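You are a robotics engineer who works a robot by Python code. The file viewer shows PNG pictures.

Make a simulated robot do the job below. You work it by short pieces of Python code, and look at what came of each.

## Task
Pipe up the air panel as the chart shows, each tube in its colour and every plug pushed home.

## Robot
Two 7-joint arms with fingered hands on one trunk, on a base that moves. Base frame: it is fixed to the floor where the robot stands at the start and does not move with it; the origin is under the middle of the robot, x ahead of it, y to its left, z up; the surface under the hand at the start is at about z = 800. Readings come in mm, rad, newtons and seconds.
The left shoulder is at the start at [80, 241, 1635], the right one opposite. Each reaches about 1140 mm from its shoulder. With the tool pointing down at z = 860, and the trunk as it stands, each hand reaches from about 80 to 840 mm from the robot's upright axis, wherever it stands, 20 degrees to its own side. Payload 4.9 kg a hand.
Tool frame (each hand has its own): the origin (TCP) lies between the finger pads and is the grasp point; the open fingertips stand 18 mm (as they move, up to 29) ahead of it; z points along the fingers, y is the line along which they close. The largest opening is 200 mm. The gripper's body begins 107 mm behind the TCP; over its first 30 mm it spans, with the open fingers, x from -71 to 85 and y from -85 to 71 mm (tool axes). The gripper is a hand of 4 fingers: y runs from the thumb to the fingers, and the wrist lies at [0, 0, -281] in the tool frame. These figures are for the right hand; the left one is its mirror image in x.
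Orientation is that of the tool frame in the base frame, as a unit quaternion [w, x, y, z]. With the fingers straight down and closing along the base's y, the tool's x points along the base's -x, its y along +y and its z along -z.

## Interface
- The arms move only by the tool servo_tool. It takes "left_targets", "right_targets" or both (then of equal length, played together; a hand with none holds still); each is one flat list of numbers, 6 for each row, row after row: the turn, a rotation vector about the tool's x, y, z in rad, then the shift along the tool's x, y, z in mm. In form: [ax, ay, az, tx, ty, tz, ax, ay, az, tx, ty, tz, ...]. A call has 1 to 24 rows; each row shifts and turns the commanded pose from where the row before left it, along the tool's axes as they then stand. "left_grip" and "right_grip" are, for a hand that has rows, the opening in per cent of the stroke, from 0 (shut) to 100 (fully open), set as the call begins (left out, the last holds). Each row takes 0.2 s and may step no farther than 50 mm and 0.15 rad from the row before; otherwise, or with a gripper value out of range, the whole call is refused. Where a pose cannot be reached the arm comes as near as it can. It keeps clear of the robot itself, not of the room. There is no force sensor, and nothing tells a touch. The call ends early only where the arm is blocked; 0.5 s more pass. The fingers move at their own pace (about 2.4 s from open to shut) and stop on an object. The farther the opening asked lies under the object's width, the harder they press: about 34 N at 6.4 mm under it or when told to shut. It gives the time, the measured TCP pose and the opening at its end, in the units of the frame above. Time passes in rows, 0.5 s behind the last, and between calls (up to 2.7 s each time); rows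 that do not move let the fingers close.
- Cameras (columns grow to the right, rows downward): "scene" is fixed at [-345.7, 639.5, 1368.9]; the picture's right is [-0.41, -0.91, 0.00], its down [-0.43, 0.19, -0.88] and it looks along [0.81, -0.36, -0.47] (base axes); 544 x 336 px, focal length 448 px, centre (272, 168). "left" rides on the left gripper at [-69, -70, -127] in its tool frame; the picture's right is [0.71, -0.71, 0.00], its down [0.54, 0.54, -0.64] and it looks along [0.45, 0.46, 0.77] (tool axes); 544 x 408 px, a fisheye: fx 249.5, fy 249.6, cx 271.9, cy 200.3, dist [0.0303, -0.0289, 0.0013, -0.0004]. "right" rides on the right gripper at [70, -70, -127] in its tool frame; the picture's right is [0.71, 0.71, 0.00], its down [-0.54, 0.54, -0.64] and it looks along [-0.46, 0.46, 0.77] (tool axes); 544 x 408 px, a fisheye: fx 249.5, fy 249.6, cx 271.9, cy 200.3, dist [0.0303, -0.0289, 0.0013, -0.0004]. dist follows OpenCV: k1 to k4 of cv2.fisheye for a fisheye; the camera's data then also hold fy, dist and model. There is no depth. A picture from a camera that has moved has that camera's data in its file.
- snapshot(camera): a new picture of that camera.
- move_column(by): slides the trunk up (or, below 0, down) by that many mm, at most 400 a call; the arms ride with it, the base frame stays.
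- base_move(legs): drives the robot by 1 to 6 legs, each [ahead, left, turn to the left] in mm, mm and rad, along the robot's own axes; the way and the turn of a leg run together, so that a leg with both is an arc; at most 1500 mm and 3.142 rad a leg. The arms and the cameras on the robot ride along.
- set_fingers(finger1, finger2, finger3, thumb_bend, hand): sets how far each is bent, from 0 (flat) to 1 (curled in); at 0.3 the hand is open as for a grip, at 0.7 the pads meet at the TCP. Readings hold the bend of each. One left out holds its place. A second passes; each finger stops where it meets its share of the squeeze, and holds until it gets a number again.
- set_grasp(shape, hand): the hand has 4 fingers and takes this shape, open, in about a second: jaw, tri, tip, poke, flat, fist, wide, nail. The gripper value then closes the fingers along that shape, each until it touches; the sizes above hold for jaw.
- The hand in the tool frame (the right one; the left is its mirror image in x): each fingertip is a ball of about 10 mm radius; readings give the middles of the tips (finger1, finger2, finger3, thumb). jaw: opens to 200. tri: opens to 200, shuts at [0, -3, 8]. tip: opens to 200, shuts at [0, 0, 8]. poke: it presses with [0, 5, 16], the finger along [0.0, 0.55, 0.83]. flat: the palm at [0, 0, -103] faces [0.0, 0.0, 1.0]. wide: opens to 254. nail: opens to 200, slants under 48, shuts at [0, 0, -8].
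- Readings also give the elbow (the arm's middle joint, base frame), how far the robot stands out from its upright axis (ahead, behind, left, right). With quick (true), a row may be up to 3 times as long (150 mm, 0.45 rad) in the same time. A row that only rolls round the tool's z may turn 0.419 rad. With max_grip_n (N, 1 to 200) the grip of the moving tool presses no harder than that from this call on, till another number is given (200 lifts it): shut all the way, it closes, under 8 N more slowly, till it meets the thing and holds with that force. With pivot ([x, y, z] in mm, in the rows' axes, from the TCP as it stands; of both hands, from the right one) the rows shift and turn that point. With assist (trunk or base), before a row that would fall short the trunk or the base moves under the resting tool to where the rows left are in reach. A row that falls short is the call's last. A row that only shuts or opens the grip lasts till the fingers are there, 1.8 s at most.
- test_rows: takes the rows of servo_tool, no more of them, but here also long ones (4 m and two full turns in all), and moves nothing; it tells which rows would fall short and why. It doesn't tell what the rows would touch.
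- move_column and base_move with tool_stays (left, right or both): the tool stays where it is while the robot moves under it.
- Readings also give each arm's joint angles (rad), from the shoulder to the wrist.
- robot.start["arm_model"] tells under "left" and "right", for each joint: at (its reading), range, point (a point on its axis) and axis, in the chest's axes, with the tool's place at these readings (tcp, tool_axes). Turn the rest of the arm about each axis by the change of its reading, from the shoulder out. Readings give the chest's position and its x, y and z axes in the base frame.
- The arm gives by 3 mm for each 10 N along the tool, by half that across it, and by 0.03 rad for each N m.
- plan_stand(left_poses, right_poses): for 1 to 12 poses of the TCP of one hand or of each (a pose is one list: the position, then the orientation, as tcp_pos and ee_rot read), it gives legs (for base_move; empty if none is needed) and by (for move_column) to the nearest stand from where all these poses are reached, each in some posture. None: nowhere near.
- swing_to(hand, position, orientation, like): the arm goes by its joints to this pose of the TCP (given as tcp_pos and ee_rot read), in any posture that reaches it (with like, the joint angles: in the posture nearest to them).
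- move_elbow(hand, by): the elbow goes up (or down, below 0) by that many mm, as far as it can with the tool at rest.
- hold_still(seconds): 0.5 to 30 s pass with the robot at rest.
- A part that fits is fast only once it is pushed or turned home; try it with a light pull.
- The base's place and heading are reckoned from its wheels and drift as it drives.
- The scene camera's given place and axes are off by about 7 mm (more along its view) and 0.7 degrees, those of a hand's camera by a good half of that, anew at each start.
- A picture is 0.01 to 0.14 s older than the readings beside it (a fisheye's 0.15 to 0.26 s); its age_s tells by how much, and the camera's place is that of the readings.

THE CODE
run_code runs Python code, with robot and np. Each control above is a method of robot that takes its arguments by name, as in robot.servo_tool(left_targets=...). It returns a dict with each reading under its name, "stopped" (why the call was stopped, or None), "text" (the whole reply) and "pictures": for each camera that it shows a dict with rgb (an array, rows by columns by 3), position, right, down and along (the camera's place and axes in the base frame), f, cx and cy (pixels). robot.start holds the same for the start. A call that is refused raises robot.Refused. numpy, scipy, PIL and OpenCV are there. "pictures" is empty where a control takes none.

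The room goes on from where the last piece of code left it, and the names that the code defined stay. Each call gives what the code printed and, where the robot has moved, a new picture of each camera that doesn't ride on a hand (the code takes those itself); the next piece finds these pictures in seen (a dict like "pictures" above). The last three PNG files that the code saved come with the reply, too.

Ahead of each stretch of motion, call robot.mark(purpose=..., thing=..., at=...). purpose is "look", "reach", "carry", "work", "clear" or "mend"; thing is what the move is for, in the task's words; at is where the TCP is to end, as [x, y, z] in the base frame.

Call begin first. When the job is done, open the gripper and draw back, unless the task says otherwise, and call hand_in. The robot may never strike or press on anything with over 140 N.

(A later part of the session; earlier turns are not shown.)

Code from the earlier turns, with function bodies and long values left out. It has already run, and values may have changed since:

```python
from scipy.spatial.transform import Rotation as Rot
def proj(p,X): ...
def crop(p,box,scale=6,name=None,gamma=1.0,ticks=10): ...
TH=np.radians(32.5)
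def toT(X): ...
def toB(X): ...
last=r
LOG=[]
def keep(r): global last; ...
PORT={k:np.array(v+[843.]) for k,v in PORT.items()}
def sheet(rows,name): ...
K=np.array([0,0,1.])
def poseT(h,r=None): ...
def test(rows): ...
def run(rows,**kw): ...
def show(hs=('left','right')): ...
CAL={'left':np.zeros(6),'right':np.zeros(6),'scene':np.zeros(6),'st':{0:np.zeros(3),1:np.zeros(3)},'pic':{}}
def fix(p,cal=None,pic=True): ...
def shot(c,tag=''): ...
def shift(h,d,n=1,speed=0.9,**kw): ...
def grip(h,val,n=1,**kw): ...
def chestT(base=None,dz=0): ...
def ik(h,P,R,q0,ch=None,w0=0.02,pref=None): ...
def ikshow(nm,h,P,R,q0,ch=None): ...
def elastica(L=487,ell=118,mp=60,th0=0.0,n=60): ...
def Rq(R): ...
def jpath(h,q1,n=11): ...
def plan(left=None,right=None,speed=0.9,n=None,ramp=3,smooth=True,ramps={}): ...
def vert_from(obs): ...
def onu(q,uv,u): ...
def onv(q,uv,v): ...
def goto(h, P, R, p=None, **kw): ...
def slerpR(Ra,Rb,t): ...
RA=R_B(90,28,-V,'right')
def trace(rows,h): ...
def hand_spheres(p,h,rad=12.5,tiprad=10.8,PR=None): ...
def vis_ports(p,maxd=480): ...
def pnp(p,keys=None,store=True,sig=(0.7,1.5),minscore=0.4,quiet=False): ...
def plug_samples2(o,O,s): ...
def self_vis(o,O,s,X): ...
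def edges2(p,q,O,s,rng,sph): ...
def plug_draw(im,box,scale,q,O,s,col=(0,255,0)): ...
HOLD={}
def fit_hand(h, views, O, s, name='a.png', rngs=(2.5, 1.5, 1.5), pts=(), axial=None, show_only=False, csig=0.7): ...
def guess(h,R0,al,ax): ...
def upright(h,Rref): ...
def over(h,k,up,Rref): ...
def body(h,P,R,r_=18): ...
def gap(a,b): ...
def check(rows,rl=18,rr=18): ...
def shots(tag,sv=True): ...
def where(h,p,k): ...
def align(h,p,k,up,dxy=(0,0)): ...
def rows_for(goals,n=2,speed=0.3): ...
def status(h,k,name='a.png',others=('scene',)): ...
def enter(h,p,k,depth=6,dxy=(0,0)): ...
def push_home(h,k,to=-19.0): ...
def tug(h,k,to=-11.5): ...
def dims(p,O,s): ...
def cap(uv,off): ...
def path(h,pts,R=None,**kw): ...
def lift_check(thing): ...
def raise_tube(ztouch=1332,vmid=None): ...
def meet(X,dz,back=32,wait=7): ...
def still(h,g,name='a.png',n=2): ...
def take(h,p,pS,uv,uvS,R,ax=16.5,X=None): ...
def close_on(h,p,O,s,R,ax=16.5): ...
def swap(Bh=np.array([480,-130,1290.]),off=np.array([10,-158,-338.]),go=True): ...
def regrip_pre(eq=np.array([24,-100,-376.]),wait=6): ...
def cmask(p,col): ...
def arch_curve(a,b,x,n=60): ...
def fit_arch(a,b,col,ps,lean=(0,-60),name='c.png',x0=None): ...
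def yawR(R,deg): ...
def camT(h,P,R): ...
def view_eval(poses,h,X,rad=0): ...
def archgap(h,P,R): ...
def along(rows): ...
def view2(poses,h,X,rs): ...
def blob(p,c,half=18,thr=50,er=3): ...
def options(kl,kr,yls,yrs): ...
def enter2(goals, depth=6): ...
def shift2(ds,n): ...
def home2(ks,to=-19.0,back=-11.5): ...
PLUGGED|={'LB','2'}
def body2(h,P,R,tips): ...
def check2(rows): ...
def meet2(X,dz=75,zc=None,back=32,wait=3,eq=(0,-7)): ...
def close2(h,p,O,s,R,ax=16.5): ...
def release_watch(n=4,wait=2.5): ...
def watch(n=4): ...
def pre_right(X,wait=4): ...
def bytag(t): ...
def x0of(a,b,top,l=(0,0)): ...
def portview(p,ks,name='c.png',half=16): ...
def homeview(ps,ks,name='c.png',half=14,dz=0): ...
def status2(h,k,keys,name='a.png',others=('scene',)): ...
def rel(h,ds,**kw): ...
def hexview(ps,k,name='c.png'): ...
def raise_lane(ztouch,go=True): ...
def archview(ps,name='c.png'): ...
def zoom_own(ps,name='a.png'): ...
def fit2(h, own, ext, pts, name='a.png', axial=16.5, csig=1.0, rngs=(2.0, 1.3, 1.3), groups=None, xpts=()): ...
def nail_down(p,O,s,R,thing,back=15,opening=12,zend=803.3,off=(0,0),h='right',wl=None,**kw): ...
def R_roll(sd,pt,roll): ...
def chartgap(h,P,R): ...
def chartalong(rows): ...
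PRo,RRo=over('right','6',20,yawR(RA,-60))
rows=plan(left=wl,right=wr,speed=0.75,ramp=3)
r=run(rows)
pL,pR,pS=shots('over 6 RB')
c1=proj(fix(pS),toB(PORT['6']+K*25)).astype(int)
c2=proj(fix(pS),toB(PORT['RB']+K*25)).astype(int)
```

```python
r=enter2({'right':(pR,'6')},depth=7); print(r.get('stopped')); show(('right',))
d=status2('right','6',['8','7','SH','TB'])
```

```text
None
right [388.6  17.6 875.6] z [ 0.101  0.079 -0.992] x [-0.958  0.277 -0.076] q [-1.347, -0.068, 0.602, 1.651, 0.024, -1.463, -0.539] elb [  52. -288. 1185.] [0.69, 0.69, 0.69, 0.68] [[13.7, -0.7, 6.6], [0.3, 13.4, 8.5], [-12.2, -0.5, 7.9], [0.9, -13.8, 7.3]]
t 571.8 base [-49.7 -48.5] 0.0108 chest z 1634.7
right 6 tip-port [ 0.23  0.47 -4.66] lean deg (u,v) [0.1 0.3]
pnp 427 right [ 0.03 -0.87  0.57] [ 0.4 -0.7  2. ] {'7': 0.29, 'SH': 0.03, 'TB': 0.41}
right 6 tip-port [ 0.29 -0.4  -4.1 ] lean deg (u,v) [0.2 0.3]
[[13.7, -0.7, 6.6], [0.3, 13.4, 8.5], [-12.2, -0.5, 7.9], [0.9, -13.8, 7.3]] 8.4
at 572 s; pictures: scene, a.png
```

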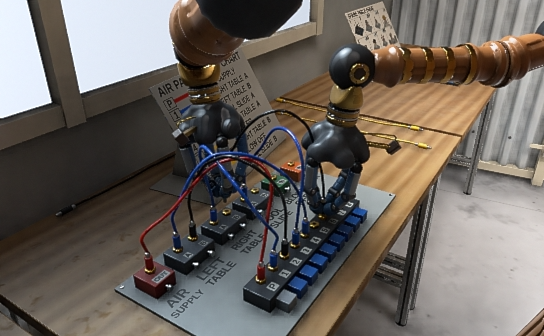

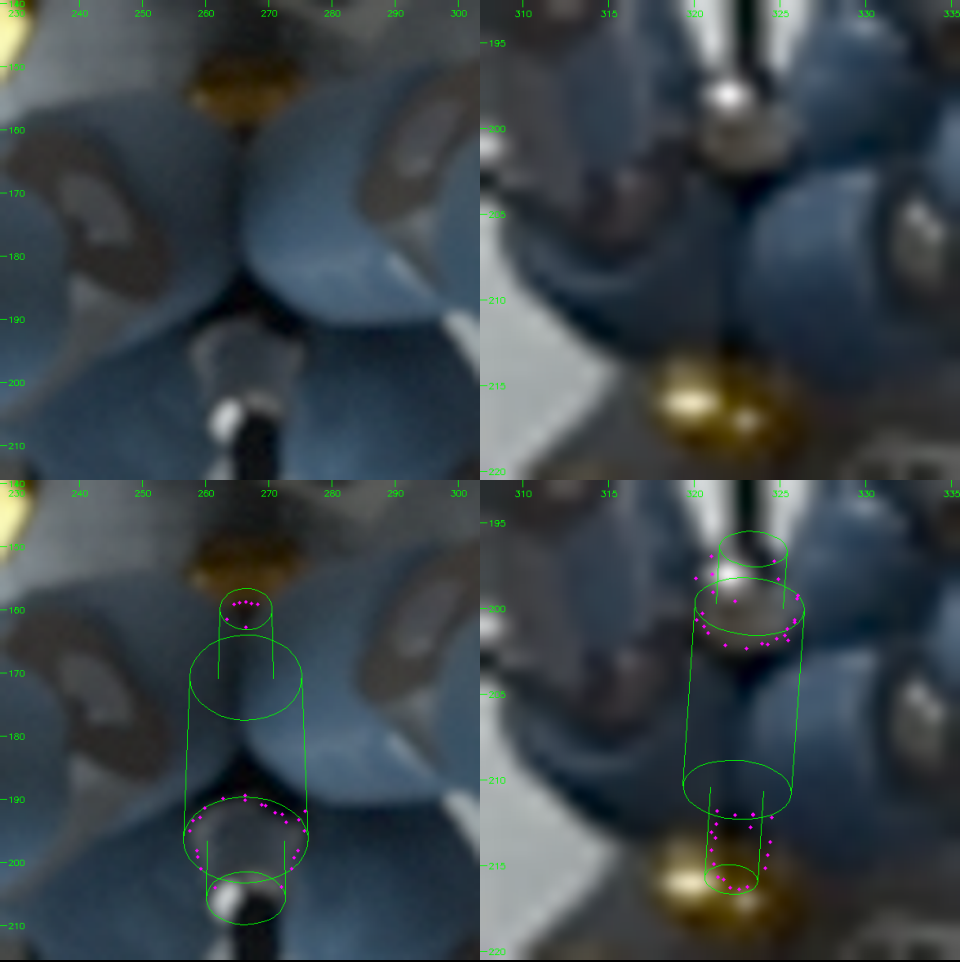

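```python
r=shift('right',[0,0,-13],n=3); print(r.get('stopped'))
d=status2('right','6',['8','7','SH','TB'])
```

```text
None
right 6 tip-port [  0.56   0.36 -12.62] lean deg (u,v) [0.2 0.4]
pnp 429 right [-0.43 -0.69 -0.33] [-0.  -0.1 -0.3] {'7': 0.07, 'SH': 0.05, 'TB': 0.11}
right 6 tip-port [  0.13  -0.33 -12.95] lean deg (u,v) [0.2 0.4]
[[13.7, -0.7, 6.6], [0.3, 13.4, 8.5], [-12.1, 0.5, 7.4], [0.9, -13.8, 7.3]] 8.4
at 573 s; pictures: scene, a.png
```

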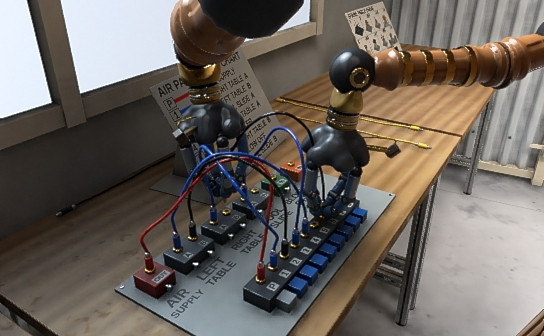

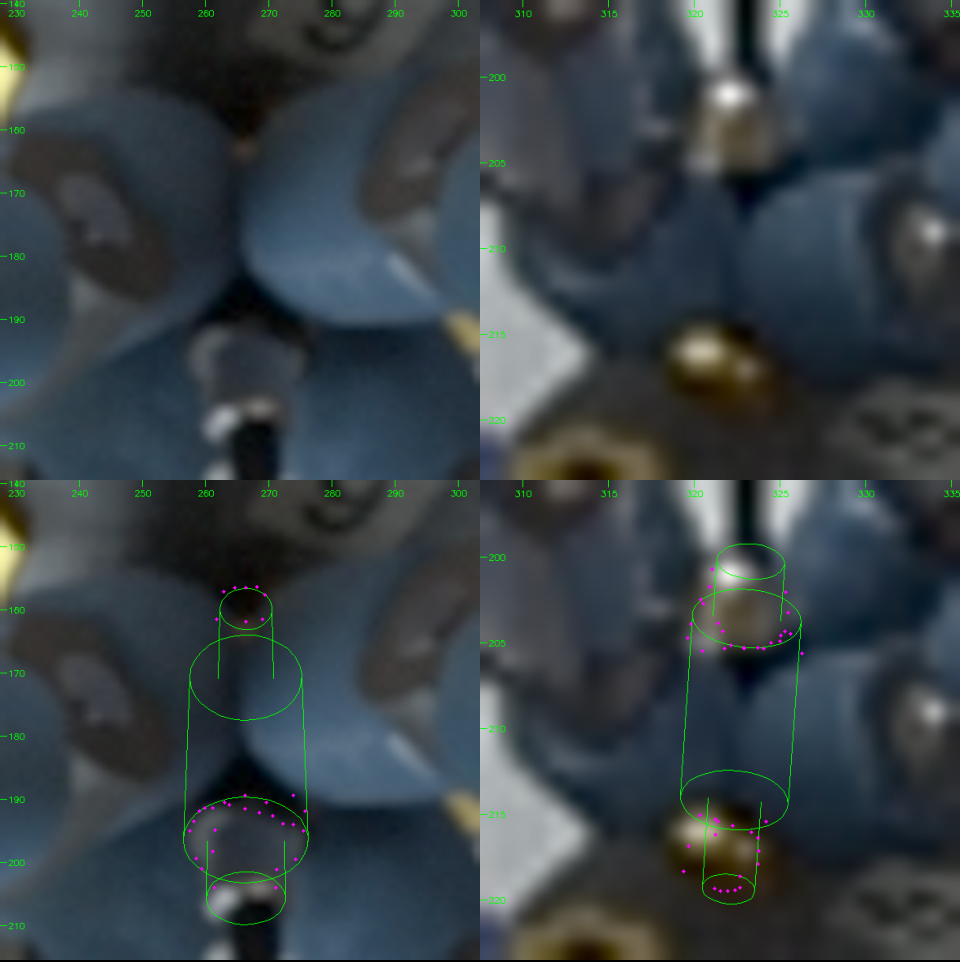

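```python
r=shift('right',[0,0,10.5],n=2); print(r.get('stopped'))
d=status2('right','6',['8','7','SH','TB'])
```

```text
None
right 6 tip-port [  0.81   0.71 -11.73] lean deg (u,v) [-0.1  0.3]
pnp 431 right [-1.32 -1.62 -0.27] [ 0.6 -1.   0.3] {'7': 0.32, 'SH': 0.24, 'TB': 0.32}
right 6 tip-port [ -0.47  -0.91 -12.  ] lean deg (u,v) [-0.1  0.3]
[[13.7, -0.7, 6.6], [0.3, 13.4, 8.5], [-11.9, -0.1, 7.7], [0.9, -13.8, 7.3]] 8.3
at 573 s; pictures: scene, a.png
```

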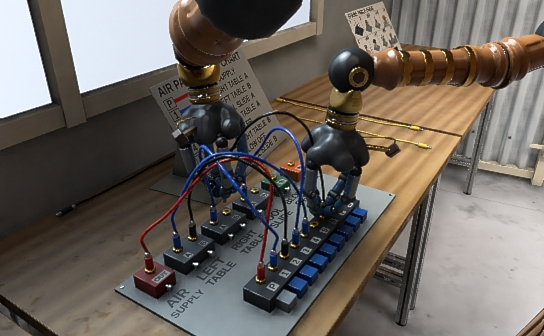

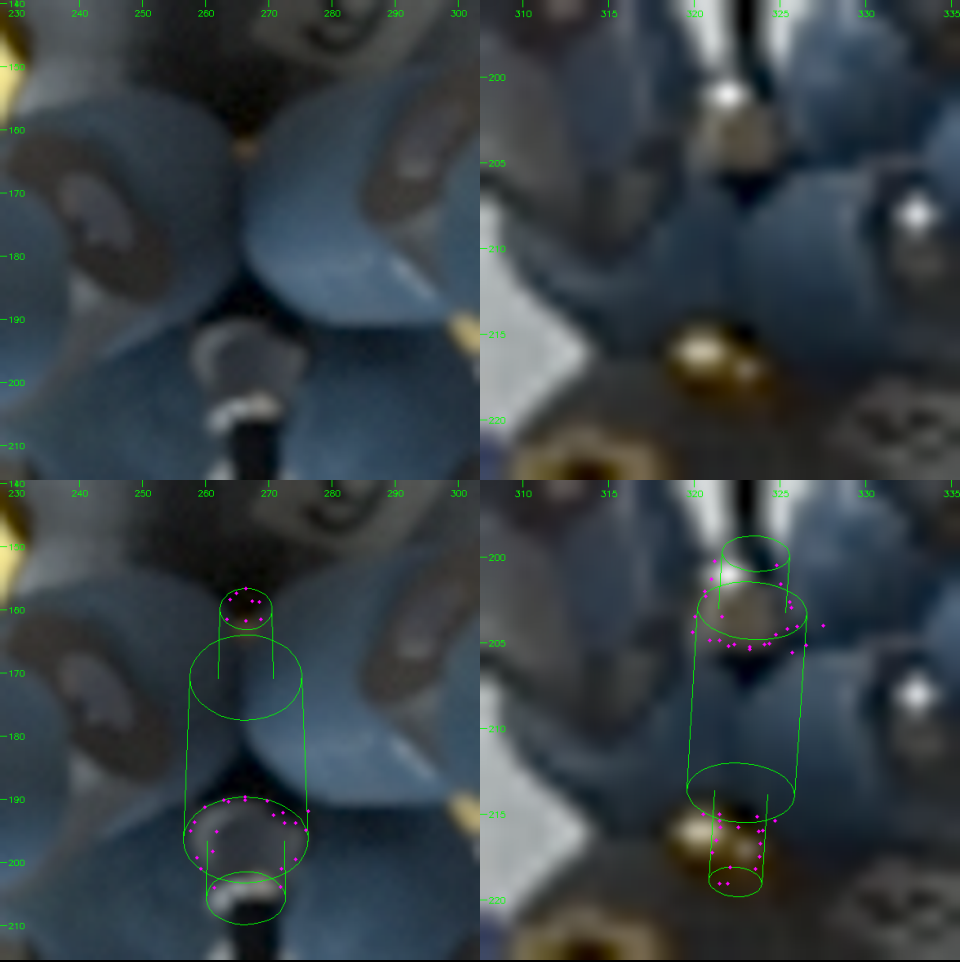

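```python
PLUGGED.add('6')
for p in LOG[300:]:
    if p['cam']=='right' and ('side' in p['tag'] or 'view' in p['tag'] or 'look' in p['tag']):
        P,R=poseT('right',p['r']); print(p['id'],p['tag'],P.round(),R[:,2].round(2),R[:,0].round(2),camT('right',P,R)[0].round(),p['r']['right_joints'] if 'right_joints' in p['r'] else '')
print([ (p['id'],p['tag']) for p in LOG[330:] if p['cam']=='right'])
print(np.degrees(TH), toT(np.array([-345.7,639.5,1368.9])).round())
print({k:v for k,v in last.items() if k not in('pictures','text')})
```

```text
342 view L stem [ 428. -128.  931.] [ 0.03  0.1  -0.99] [-1.   -0.05 -0.04] [ 352. -215. 1052.] 
[(330, 'both held bl2'), (333, 'hover bl2'), (335, 'push 3'), (337, 'push 3'), (340, 'push 3'), (342, 'view L stem'), (346, 'push TA'), (349, 'push TA'), (351, 'push TA'), (353, 'clear bl2'), (355, 'nail down'), (357, 'nail stuck'), (359, 'nail down'), (360, 'nail lift'), (362, 'lifted bk2'), (365, 'dropped bk2'), (368, 'over hanging bk2'), (370, 'around'), (371, 'pinched'), (374, 'lifted bk2'), (387, 'sway'), (390, 'sway'), (393, 'sway'), (396, 'sway'), (399, 'pre'), (401, 'pre'), (403, 'held'), (405, 'both held bk2'), (408, 'missed'), (410, 'pre'), (412, 'pre'), (415, 'resume'), (417, 'pre'), (419, 'pre'), (421, 'held'), (425, 'over 6 RB'), (427, 'push 6'), (429, 'push 6'), (431, 'push 6')]
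32.5 [  52.  725. 1369.]
{'stopped': None, 'time': 573.4, 'left_tcp_pos': [415.9, 406.4, 904.8], 'left_ee_rot': [0.038, 0.995, 0.004, -0.088], 'left_gripper_width': 8.0, 'left_shape': 'jaw', 'left_bend': [0.7, 0.68, 0.69, 0.69], 'left_fingertips': [[-11.5, -1.1, 7.0], [0.2, 15.6, 8.4], [14.2, 0.0, 7.7], [0.1, -9.4, 6.9]], 'left_joint angles': [0.62, 0.826, -1.67, 1.239, 0.977, -1.435, -1.393], 'left_elbow': [76.1, 467.9, 1328.0], 'right_tcp_pos': [318.3, 223.5, 869.8], 'right_ee_rot': [0.029, -0.145, 0.987, 0.056], 'right_gripper_width': 8.3, 'right_shape': 'jaw', 'right_bend': [0.69, 0.69, 0.69, 0.68], 'right_fingertips': [[13.7, -0.7, 6.6], [0.3, 13.4, 8.5], [-11.9, -0.1, 7.7], [0.9, -13.8, 7.3]], 'right_joint angles': [-1.34, -0.066, 0.597, 1.637, 0.024, -1.454, -0.543], 'right_elbow': [197.6, -214.9, 1184.5], "right joints allow a turn about the tool's z of": [3.491, -2.443], 'trunk travel left (down, up)': [-653.0, 187.0], 'robot x, y, heading': [-16.0, -67.5, 0.578], 'stands out': [736.0, 300.0, 488.0, 333.0], 'chest position': [-15.4, -62.1, 1633.3], 'chest axes': [[0.8396, 0.5432, -0.0038], [-0.5432, 0.8396, -0.001], [0.0026, 0.0029, 1.0]]}
at 573 s; pictures: none, as the robot has not moved
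```

```python
PLc,RLc=poseT('left'); Xs=PORT['RB']+K*27
def Rview(yaw,tilt): 
    # RA-like pose with a chosen lean
    return yawR(Rot.from_rotvec([np.radians(tilt-28),0,0]).as_matrix()@RA,yaw)
print(Rview(0,28)[:,2].round(2),Rview(0,10)[:,2].round(2),Rview(0,40)[:,2].round(2))
for P in ([430,-70,935],[440,-60,935],[460,-70,935],[440,-100,935]):
  for yaw,tilt in ((-40,28),(-30,28),(-30,40),(-40,40)):
    ps={'left':(PLc,RLc),'right':(np.array(P,float),Rview(yaw,tilt))}
    print(P,yaw,tilt,view2(ps,'right',Xs,{'left':13,'right':31}),camT('right',*ps['right'])[0].round(),round(gap(body('left',*ps['left']),body('right',*ps['right'],31))))
```

```text
[ 0.    0.47 -0.88] [ 0.    0.17 -0.98] [ 0.    0.64 -0.77]
[430, -70, 935] -40 28 (403, 0, [280, 214], 52) [ 329. -184. 1002.] 138
[430, -70, 935] -30 28 (403, 0, [255, 213], 56) [ 350. -200. 1002.] 132
[430, -70, 935] -30 40 (404, 9, [255, 183], 56) [ 345. -209.  969.] 137
[430, -70, 935] -40 40 (404, 8, [280, 183], 52) [ 322. -192.  969.] 141
[440, -60, 935] -40 28 (390, -1, [281, 211], 52) [ 339. -174. 1002.] 125
[440, -60, 935] -30 28 (390, 1, [257, 211], 56) [ 360. -190. 1002.] 118
[440, -60, 935] -30 40 (390, 9, [257, 181], 56) [ 355. -199.  969.] 123
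[440, -60, 935] -40 40 (390, 6, [281, 181], 52) [ 332. -182.  969.] 127
[460, -70, 935] -40 28 (386, -12, [295, 210], 56) [ 359. -184. 1002.] 116
[460, -70, 935] -30 28 (388, 6, [271, 210], 60) [ 380. -200. 1002.] 120
[460, -70, 935] -30 40 (388, 10, [271, 181], 60) [ 375. -209.  969.] 122
[460, -70, 935] -40 40 (386, 2, [295, 180], 55) [ 352. -192.  969.] 120
[440, -100, 935] -40 28 (420, -7, [296, 217], 56) [ 339. -214. 1002.] 152
[440, -100, 935] -30 28 (422, 8, [270, 217], 59) [ 360. -230. 1002.] 155
[440, -100, 935] -30 40 (423, 10, [270, 186], 59) [ 355. -239.  969.] 158
[440, -100, 935] -40 40 (421, 4, [295, 185], 55) [ 332. -222.  969.] 156
at 573 s; pictures: none, as the robot has not moved
```

```python
P0,R0=poseT('right'); Pv=np.array([440,-72,935.]); Rv=Rview(-30,33)
robot.mark(purpose="clear",thing="plug in port 6",at=toB(Pv).round().tolist())
grip('right',21)
wr=[(P0+[0,0,30],R0),(P0+[-8,-6,56],R0),(np.array([372,-25,945.]),slerpR(R0,Rv,0.3)),(Pv,Rv)]
rows=plan(right=wr,speed=0.6,ramp=2); check(rows,13,31); test(rows)
r=run(rows,right_grip=28); print(r.get('stopped')); keep(robot.hold_still(seconds=0.5)); show()
pL,pR,pS=shots('view L stem')
```

```text
dist [208, 218, 243, 252, 249, 235] gap [100, 111, 141, 151, 149, 138]
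12 rows; every row is in reach
right fingertips at the last pose, as now bent (base frame): [[388.0, 161.0, 917.0], [386.0, 198.0, 941.0], [429.0, 199.0, 941.0], [432.0, 163.0, 918.0]]
None
left [569.5 118.4 905.5] z [-0.189  0.029 -0.982] x [ 0.832 -0.526 -0.176] q [0.62, 0.826, -1.67, 1.239, 0.976, -1.435, -1.391] elb [ 316.  354. 1328.] [0.7, 0.68, 0.69, 0.69] [[-11.5, -1.1, 7.0], [0.2, 15.6, 8.4], [14.2, 0.0, 7.7], [0.1, -9.4, 6.9]]
right [439.3 -72.7 936.7] z [ 0.274  0.468 -0.84 ] x [-0.909 -0.16  -0.386] q [-1.447, -0.468, 0.787, 1.888, 0.527, -1.005, -1.178] elb [  36. -464. 1222.] [0.59, 0.59, 0.59, 0.59] [[37.4, 0.0, 7.8], [0.5, 35.8, 7.4], [-37.8, -1.1, 8.3], [0.0, -37.8, 8.2]]
t 578.9 base [-49.8 -48.4] 0.0108 chest z 1634.4
at 580 s; pictures: scene, left.png, right.png, scene.png
```

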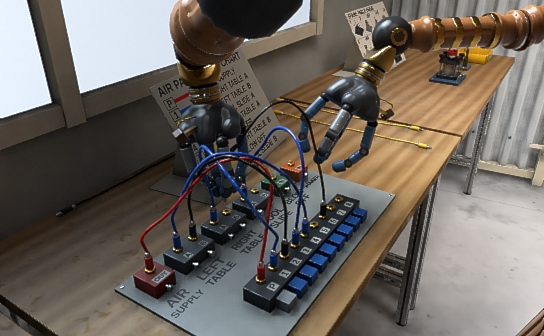

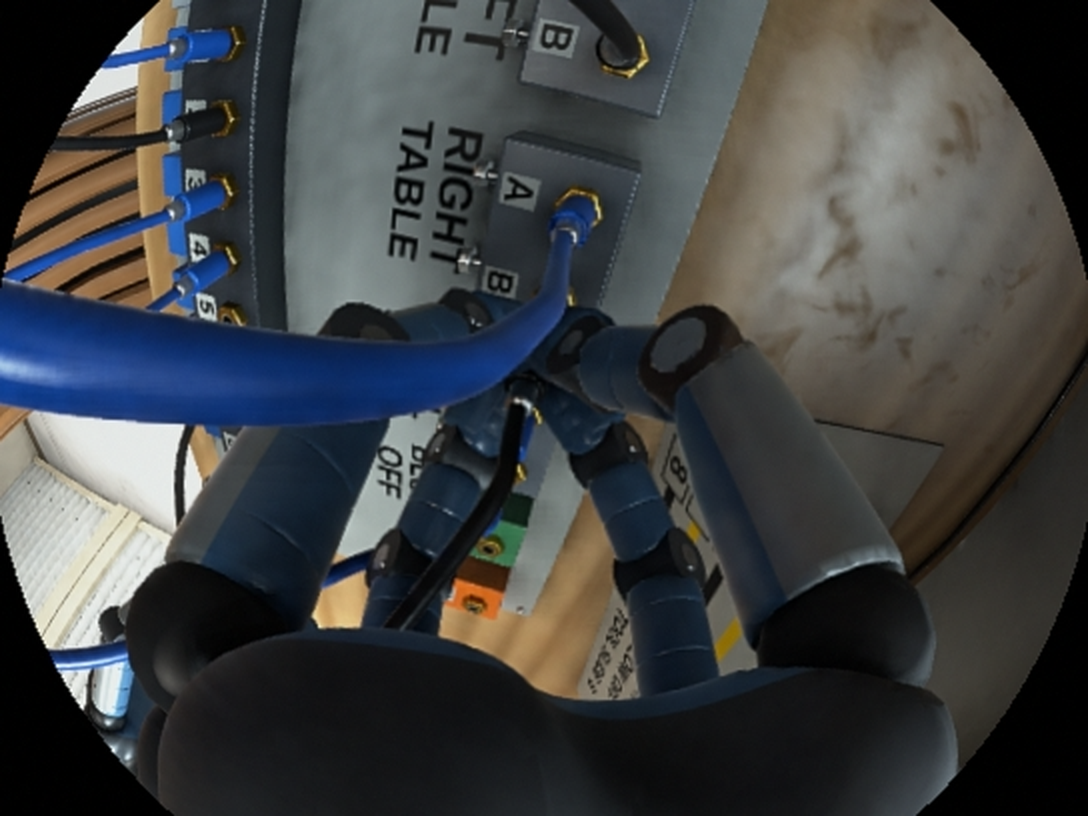

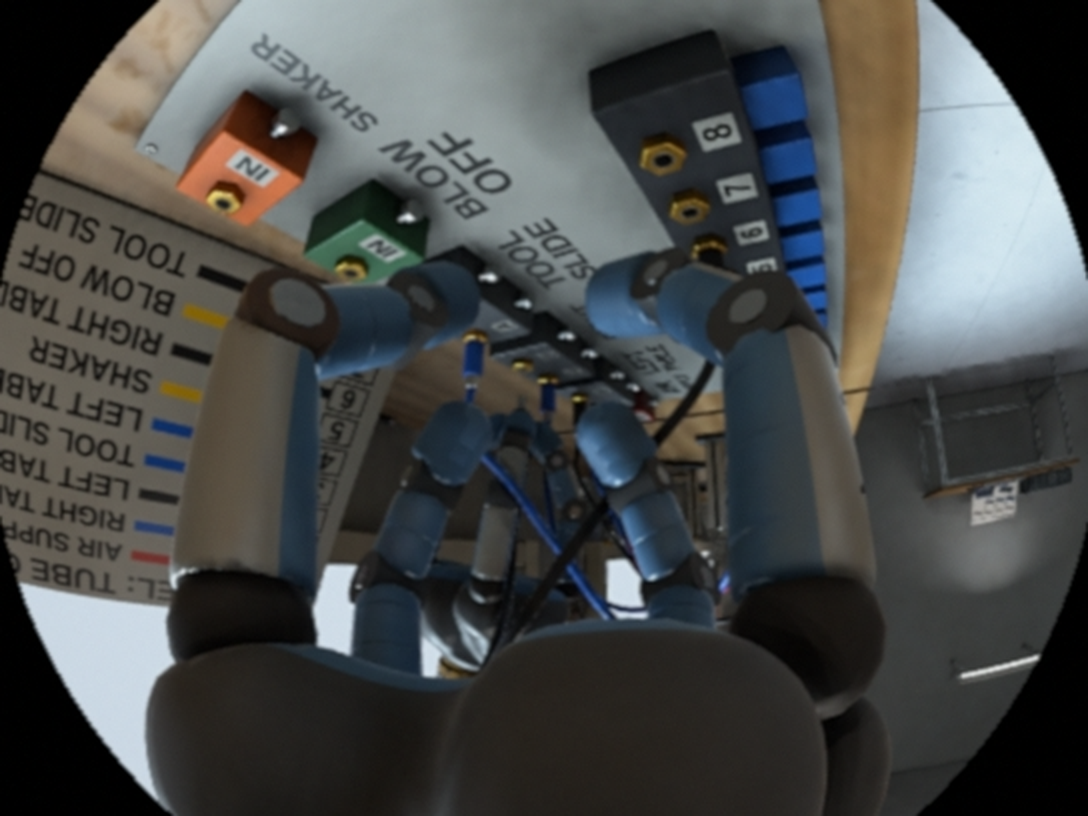

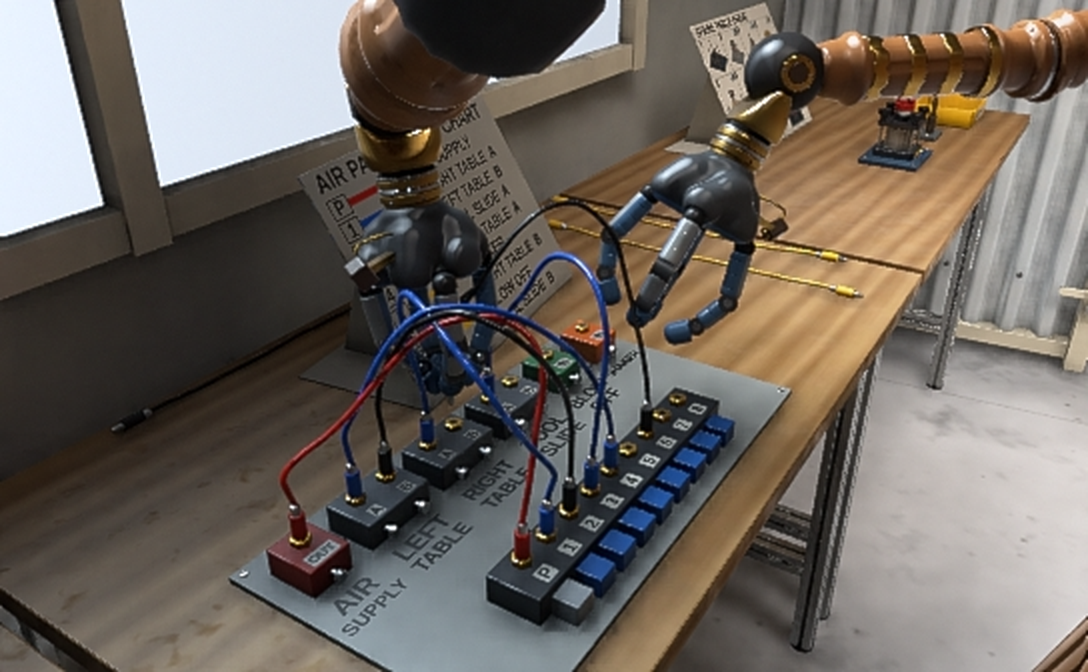

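```python
pnp(pR,keys=['8','7','SH','BO','RB'],minscore=0.02); pnp(pL,keys=['BO','SH'],minscore=0.02)
sheet([[crop(pR,(244,172,280,216),22,None,0.5,ticks=2),crop(pL,(240,170,284,214),22,None,0.5,ticks=5)]],'c.png')
fit2('left',pL,[(pS,pL),(pR,pL)],[(-26,(262.0,194.7),.4),(-34,(259.3,202.8),.4)],groups=[(1,4),(1,4)],name='b.png')
where('left',pL,'RB')
```

```text
pnp 434 right [ 0.16 -0.8  -0.79] [-0.3 -0.5 -0.1] {'8': 0.06, '7': 0.05, 'SH': 0.11, 'BO': 0.25, 'RB': 0.12}
pnp 433 left [-0.62 -0.   -0.11] [ 0.2  0.3 -0.7] {'BO': 0.12, 'SH': 0.22}
left O [ 3.    1.16 24.06] s [ 0.106 -0.121  0.987] tilt 9.3 tip [ 4.38 -0.41 36.89] sd tip uvz [0.49 0.65 0.5 ] max 0.67 axial 16.8 off [ 0.1 -0.1 -0. ] n [15, 15] res [[-0.1, -0.1], [0.1, 0.0]]
left RB tip-port [ 0.54  1.5  21.85] lean deg (u,v) [-2.   4.4]
at 580 s; pictures: c.png, b.png
```

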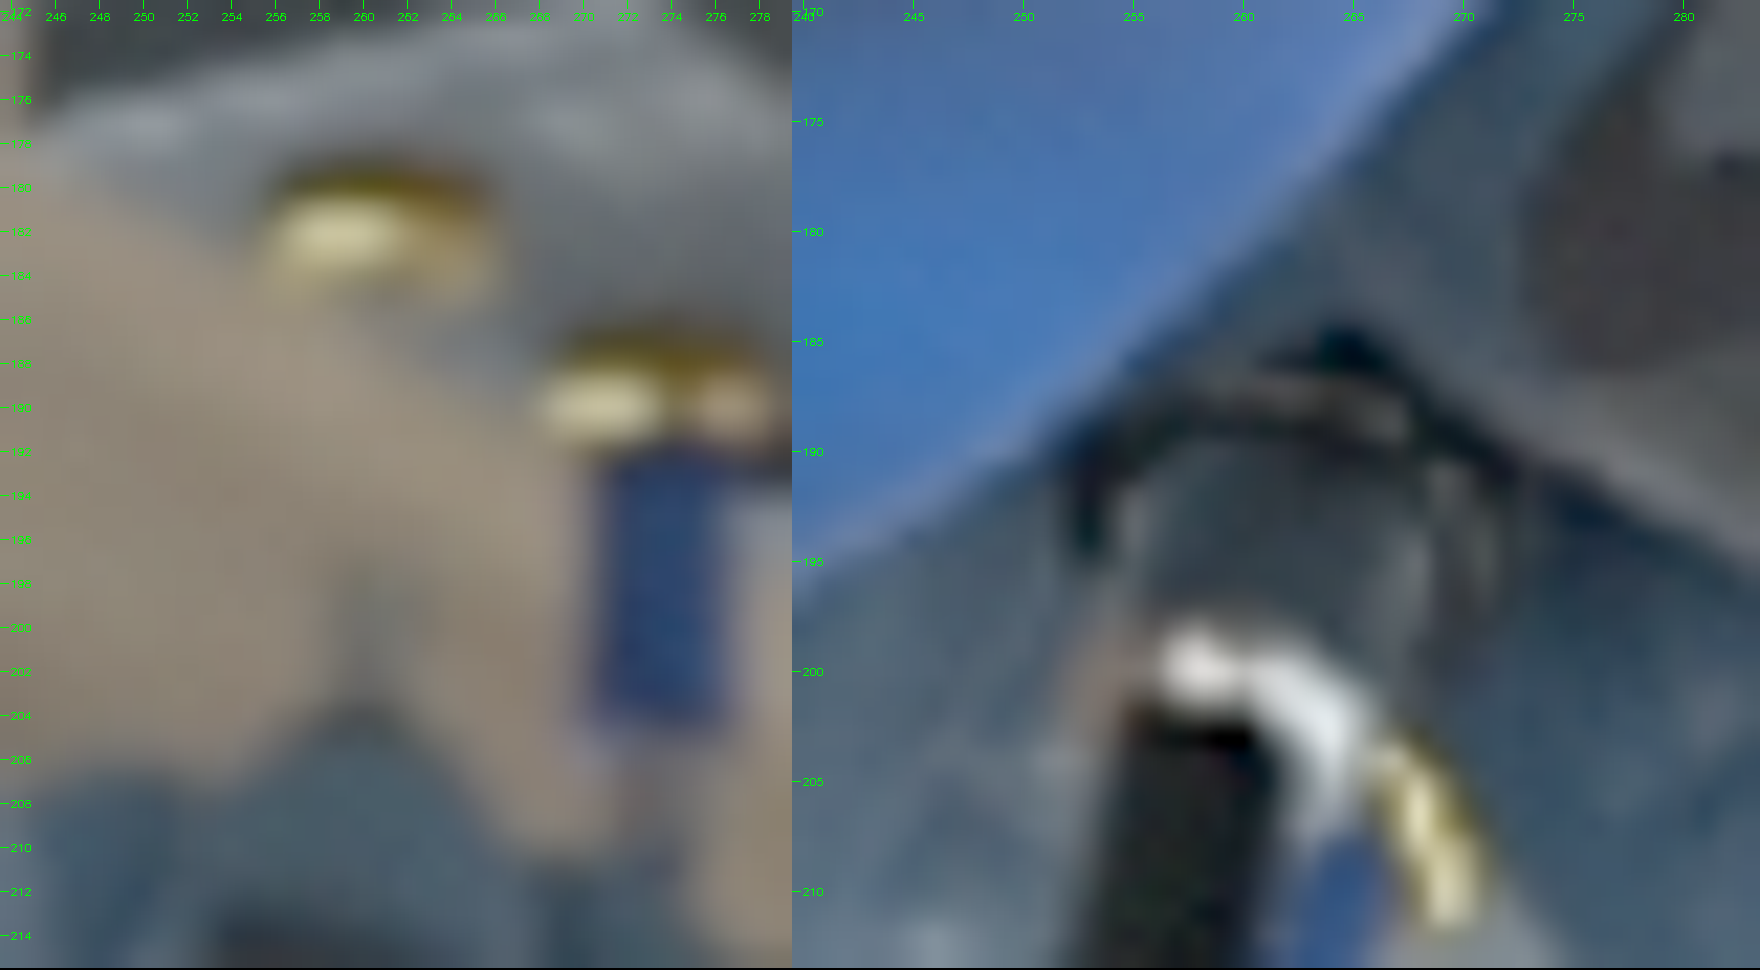

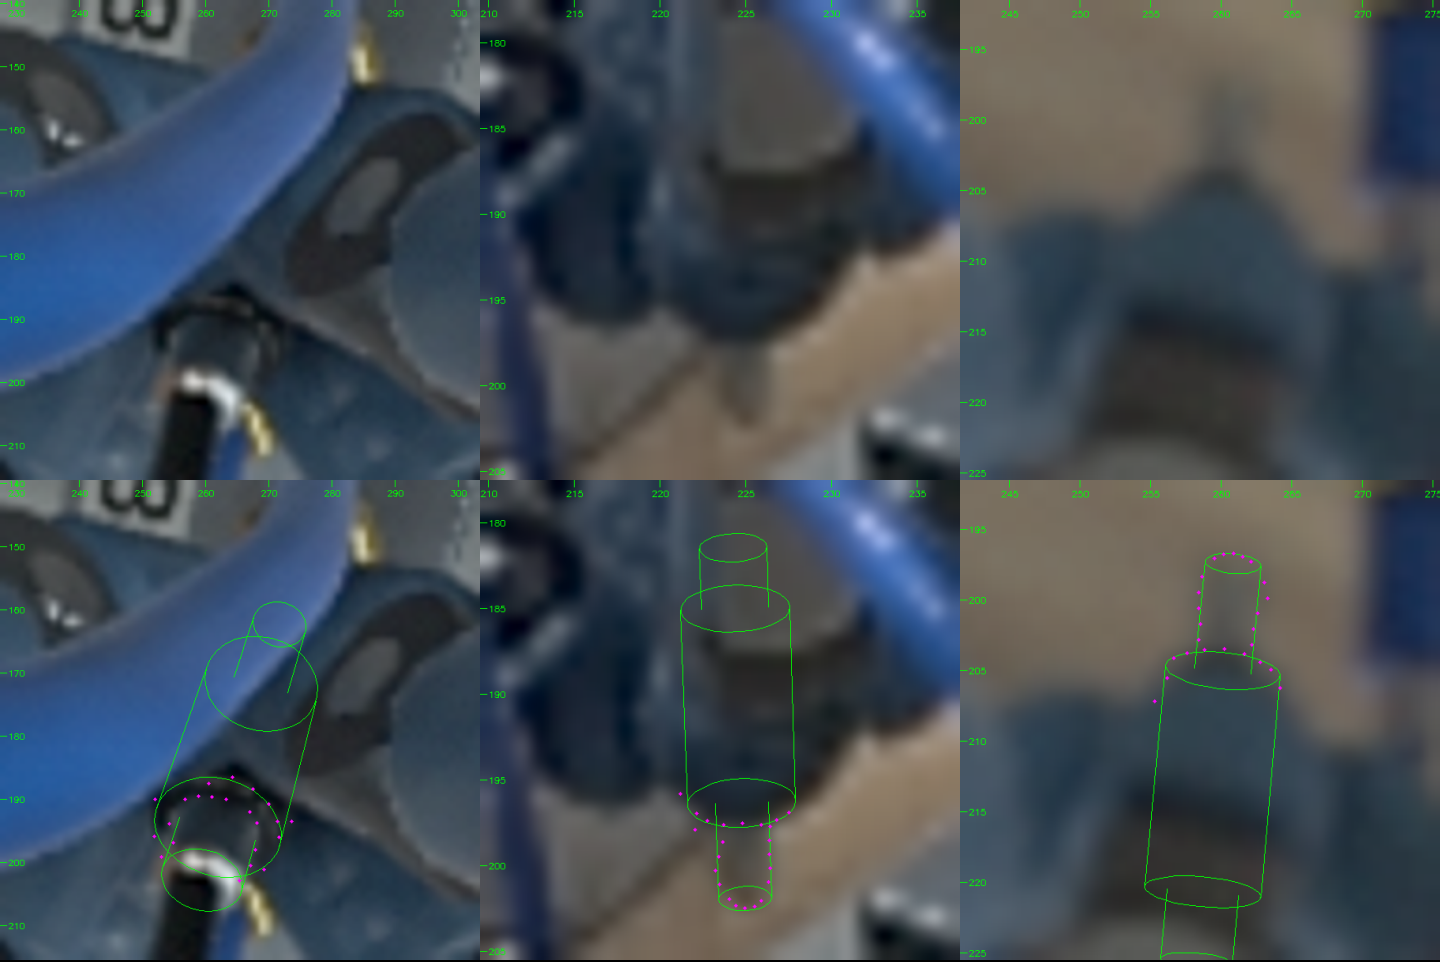

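```python
r=enter2({'left':(pL,'RB')},depth=7); print(r.get('stopped')); show(('left',))
d=status2('left','RB',['BO','SH','5'],others=('scene','right'))
```

```text
None
left [566.2 119.5 875.3] z [-0.148 -0.043 -0.988] x [ 0.836 -0.539 -0.102] q [0.668, 0.787, -1.689, 1.215, 0.974, -1.325, -1.459] elb [ 298.  362. 1316.] [0.7, 0.68, 0.69, 0.69] [[-11.5, -1.1, 7.0], [0.2, 15.6, 8.4], [14.2, 0.0, 7.7], [0.1, -9.4, 6.9]]
t 581.6 base [-49.8 -48.4] 0.0108 chest z 1634.2
left RB tip-port [ 0.25 -0.25 -6.91] lean deg (u,v) [0.3 0.1]
pnp 436 left [-0.67 -0.26  2.  ] [-0.7  0.6  0. ] {'5': 0.17}
left RB tip-port [-0.45 -0.52 -4.91] lean deg (u,v) [0.3 0.1]
[[-11.5, -1.1, 7.0], [0.2, 15.6, 8.4], [14.2, 0.0, 7.7], [0.1, -9.4, 6.9]] 8.3
at 582 s; pictures: scene, a.png
```

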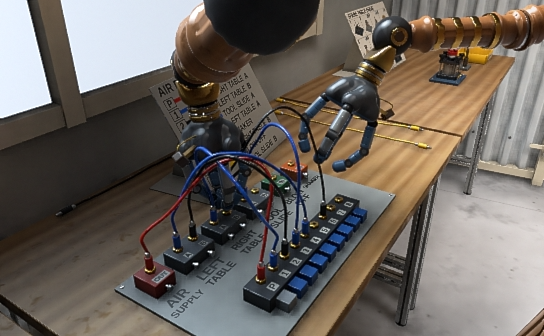

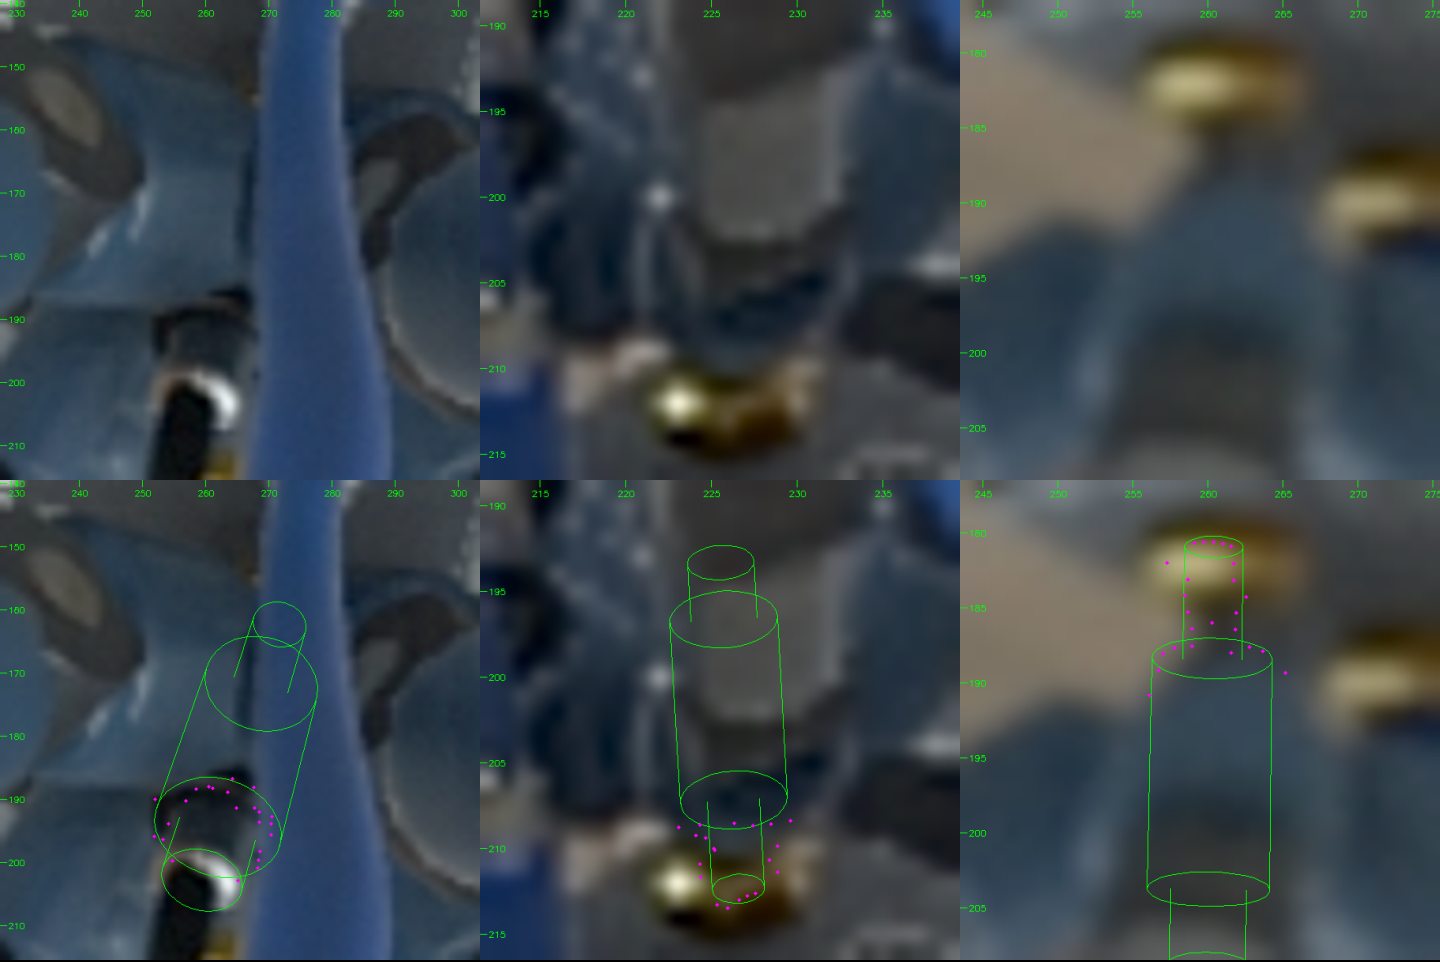

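```python
r=shift('left',[0,0,-13],n=3); print(r.get('stopped'))
d=status2('left','RB',['BO','SH','5'],others=('scene','right'))
```

```text
None
left RB tip-port [ -0.09   0.04 -14.4 ] lean deg (u,v) [ 0.3 -0.1]
pnp 439 left [-3.64 -3.16 -1.27] [ 0.5  1.2 -0.4] {'BO': 0.67, '5': 0.21}
left RB tip-port [ -3.76  -3.08 -15.67] lean deg (u,v) [ 0.3 -0. ]
[[-11.0, -0.6, 5.8], [0.2, 15.6, 8.4], [14.2, 0.3, 6.6], [0.1, -9.4, 6.9]] 8.2
at 583 s; pictures: scene, a.png
```

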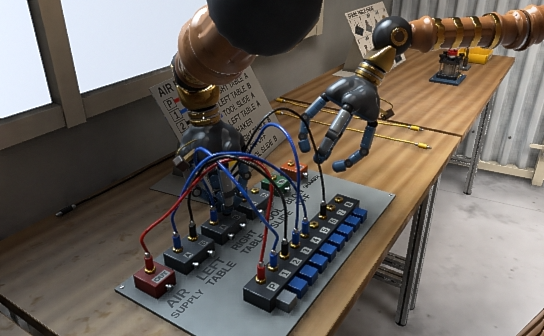

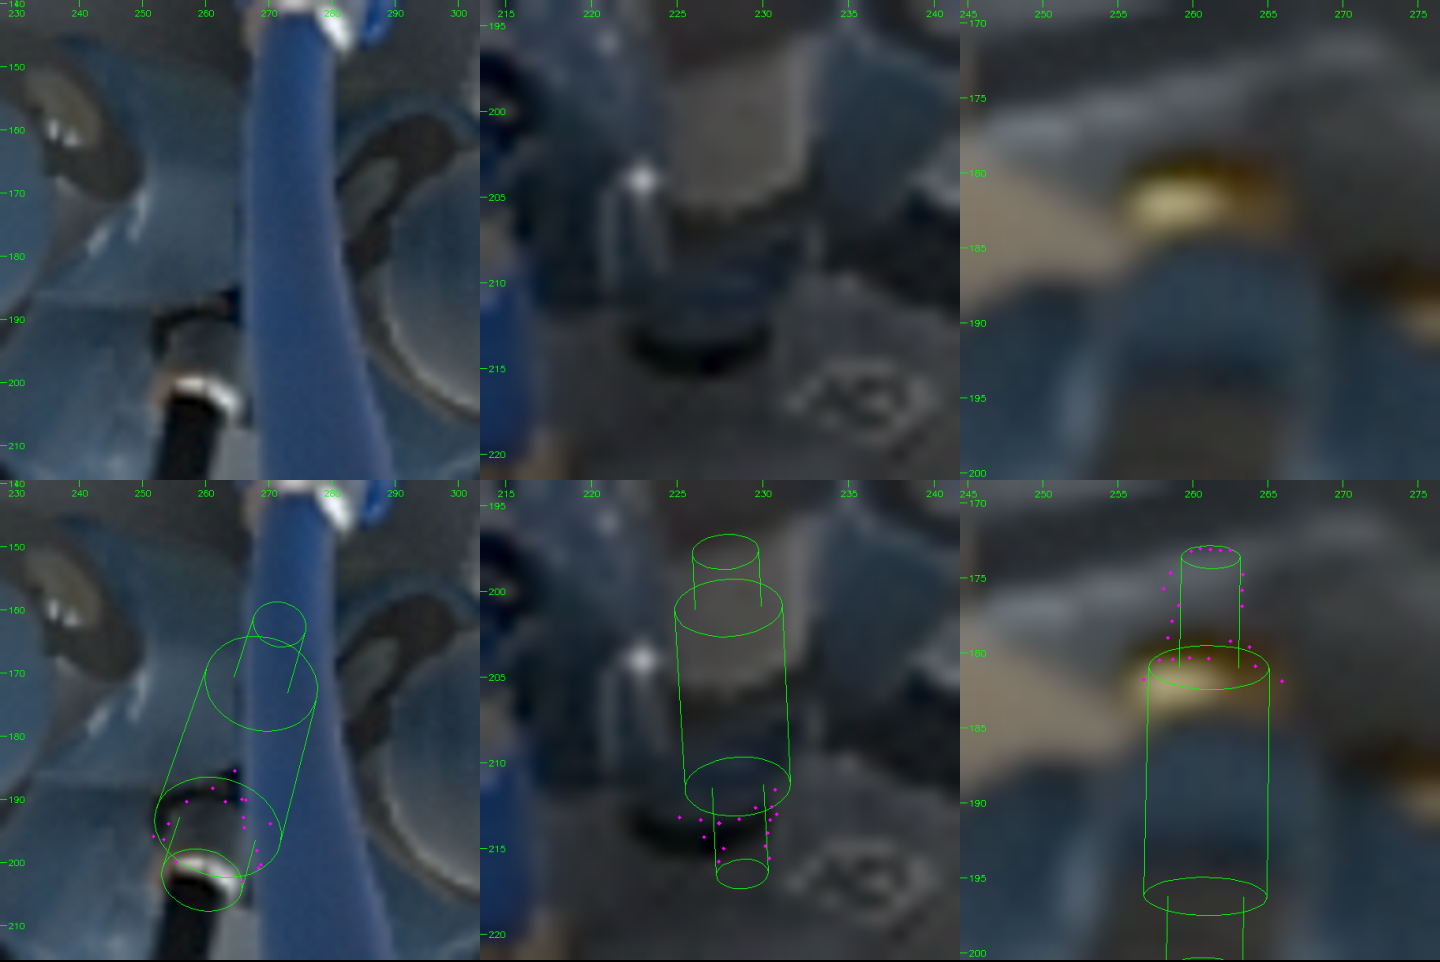

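```python
CAL['pic'].pop(439,None)
r=shift('left',[0,0,10],n=2); print(r.get('stopped'))
p=shot('left','tug RB'); where('left',p,'RB'); pR=shot('right','tug RB'); pS=shot('scene','tug RB')
fit_hand('left',[(p,p),(pS,p),(pR,p)],*HOLD['left'],show_only=True); print(last['left_fingertips'])
```

```text
None
left RB tip-port [ -1.05  -0.75 -12.42] lean deg (u,v) [0.3 0. ]
[[-11.0, -0.6, 5.8], [0.2, 15.6, 8.4], [13.3, -1.2, 6.4], [0.1, -9.4, 6.9]]
at 583 s; pictures: scene, a.png
```

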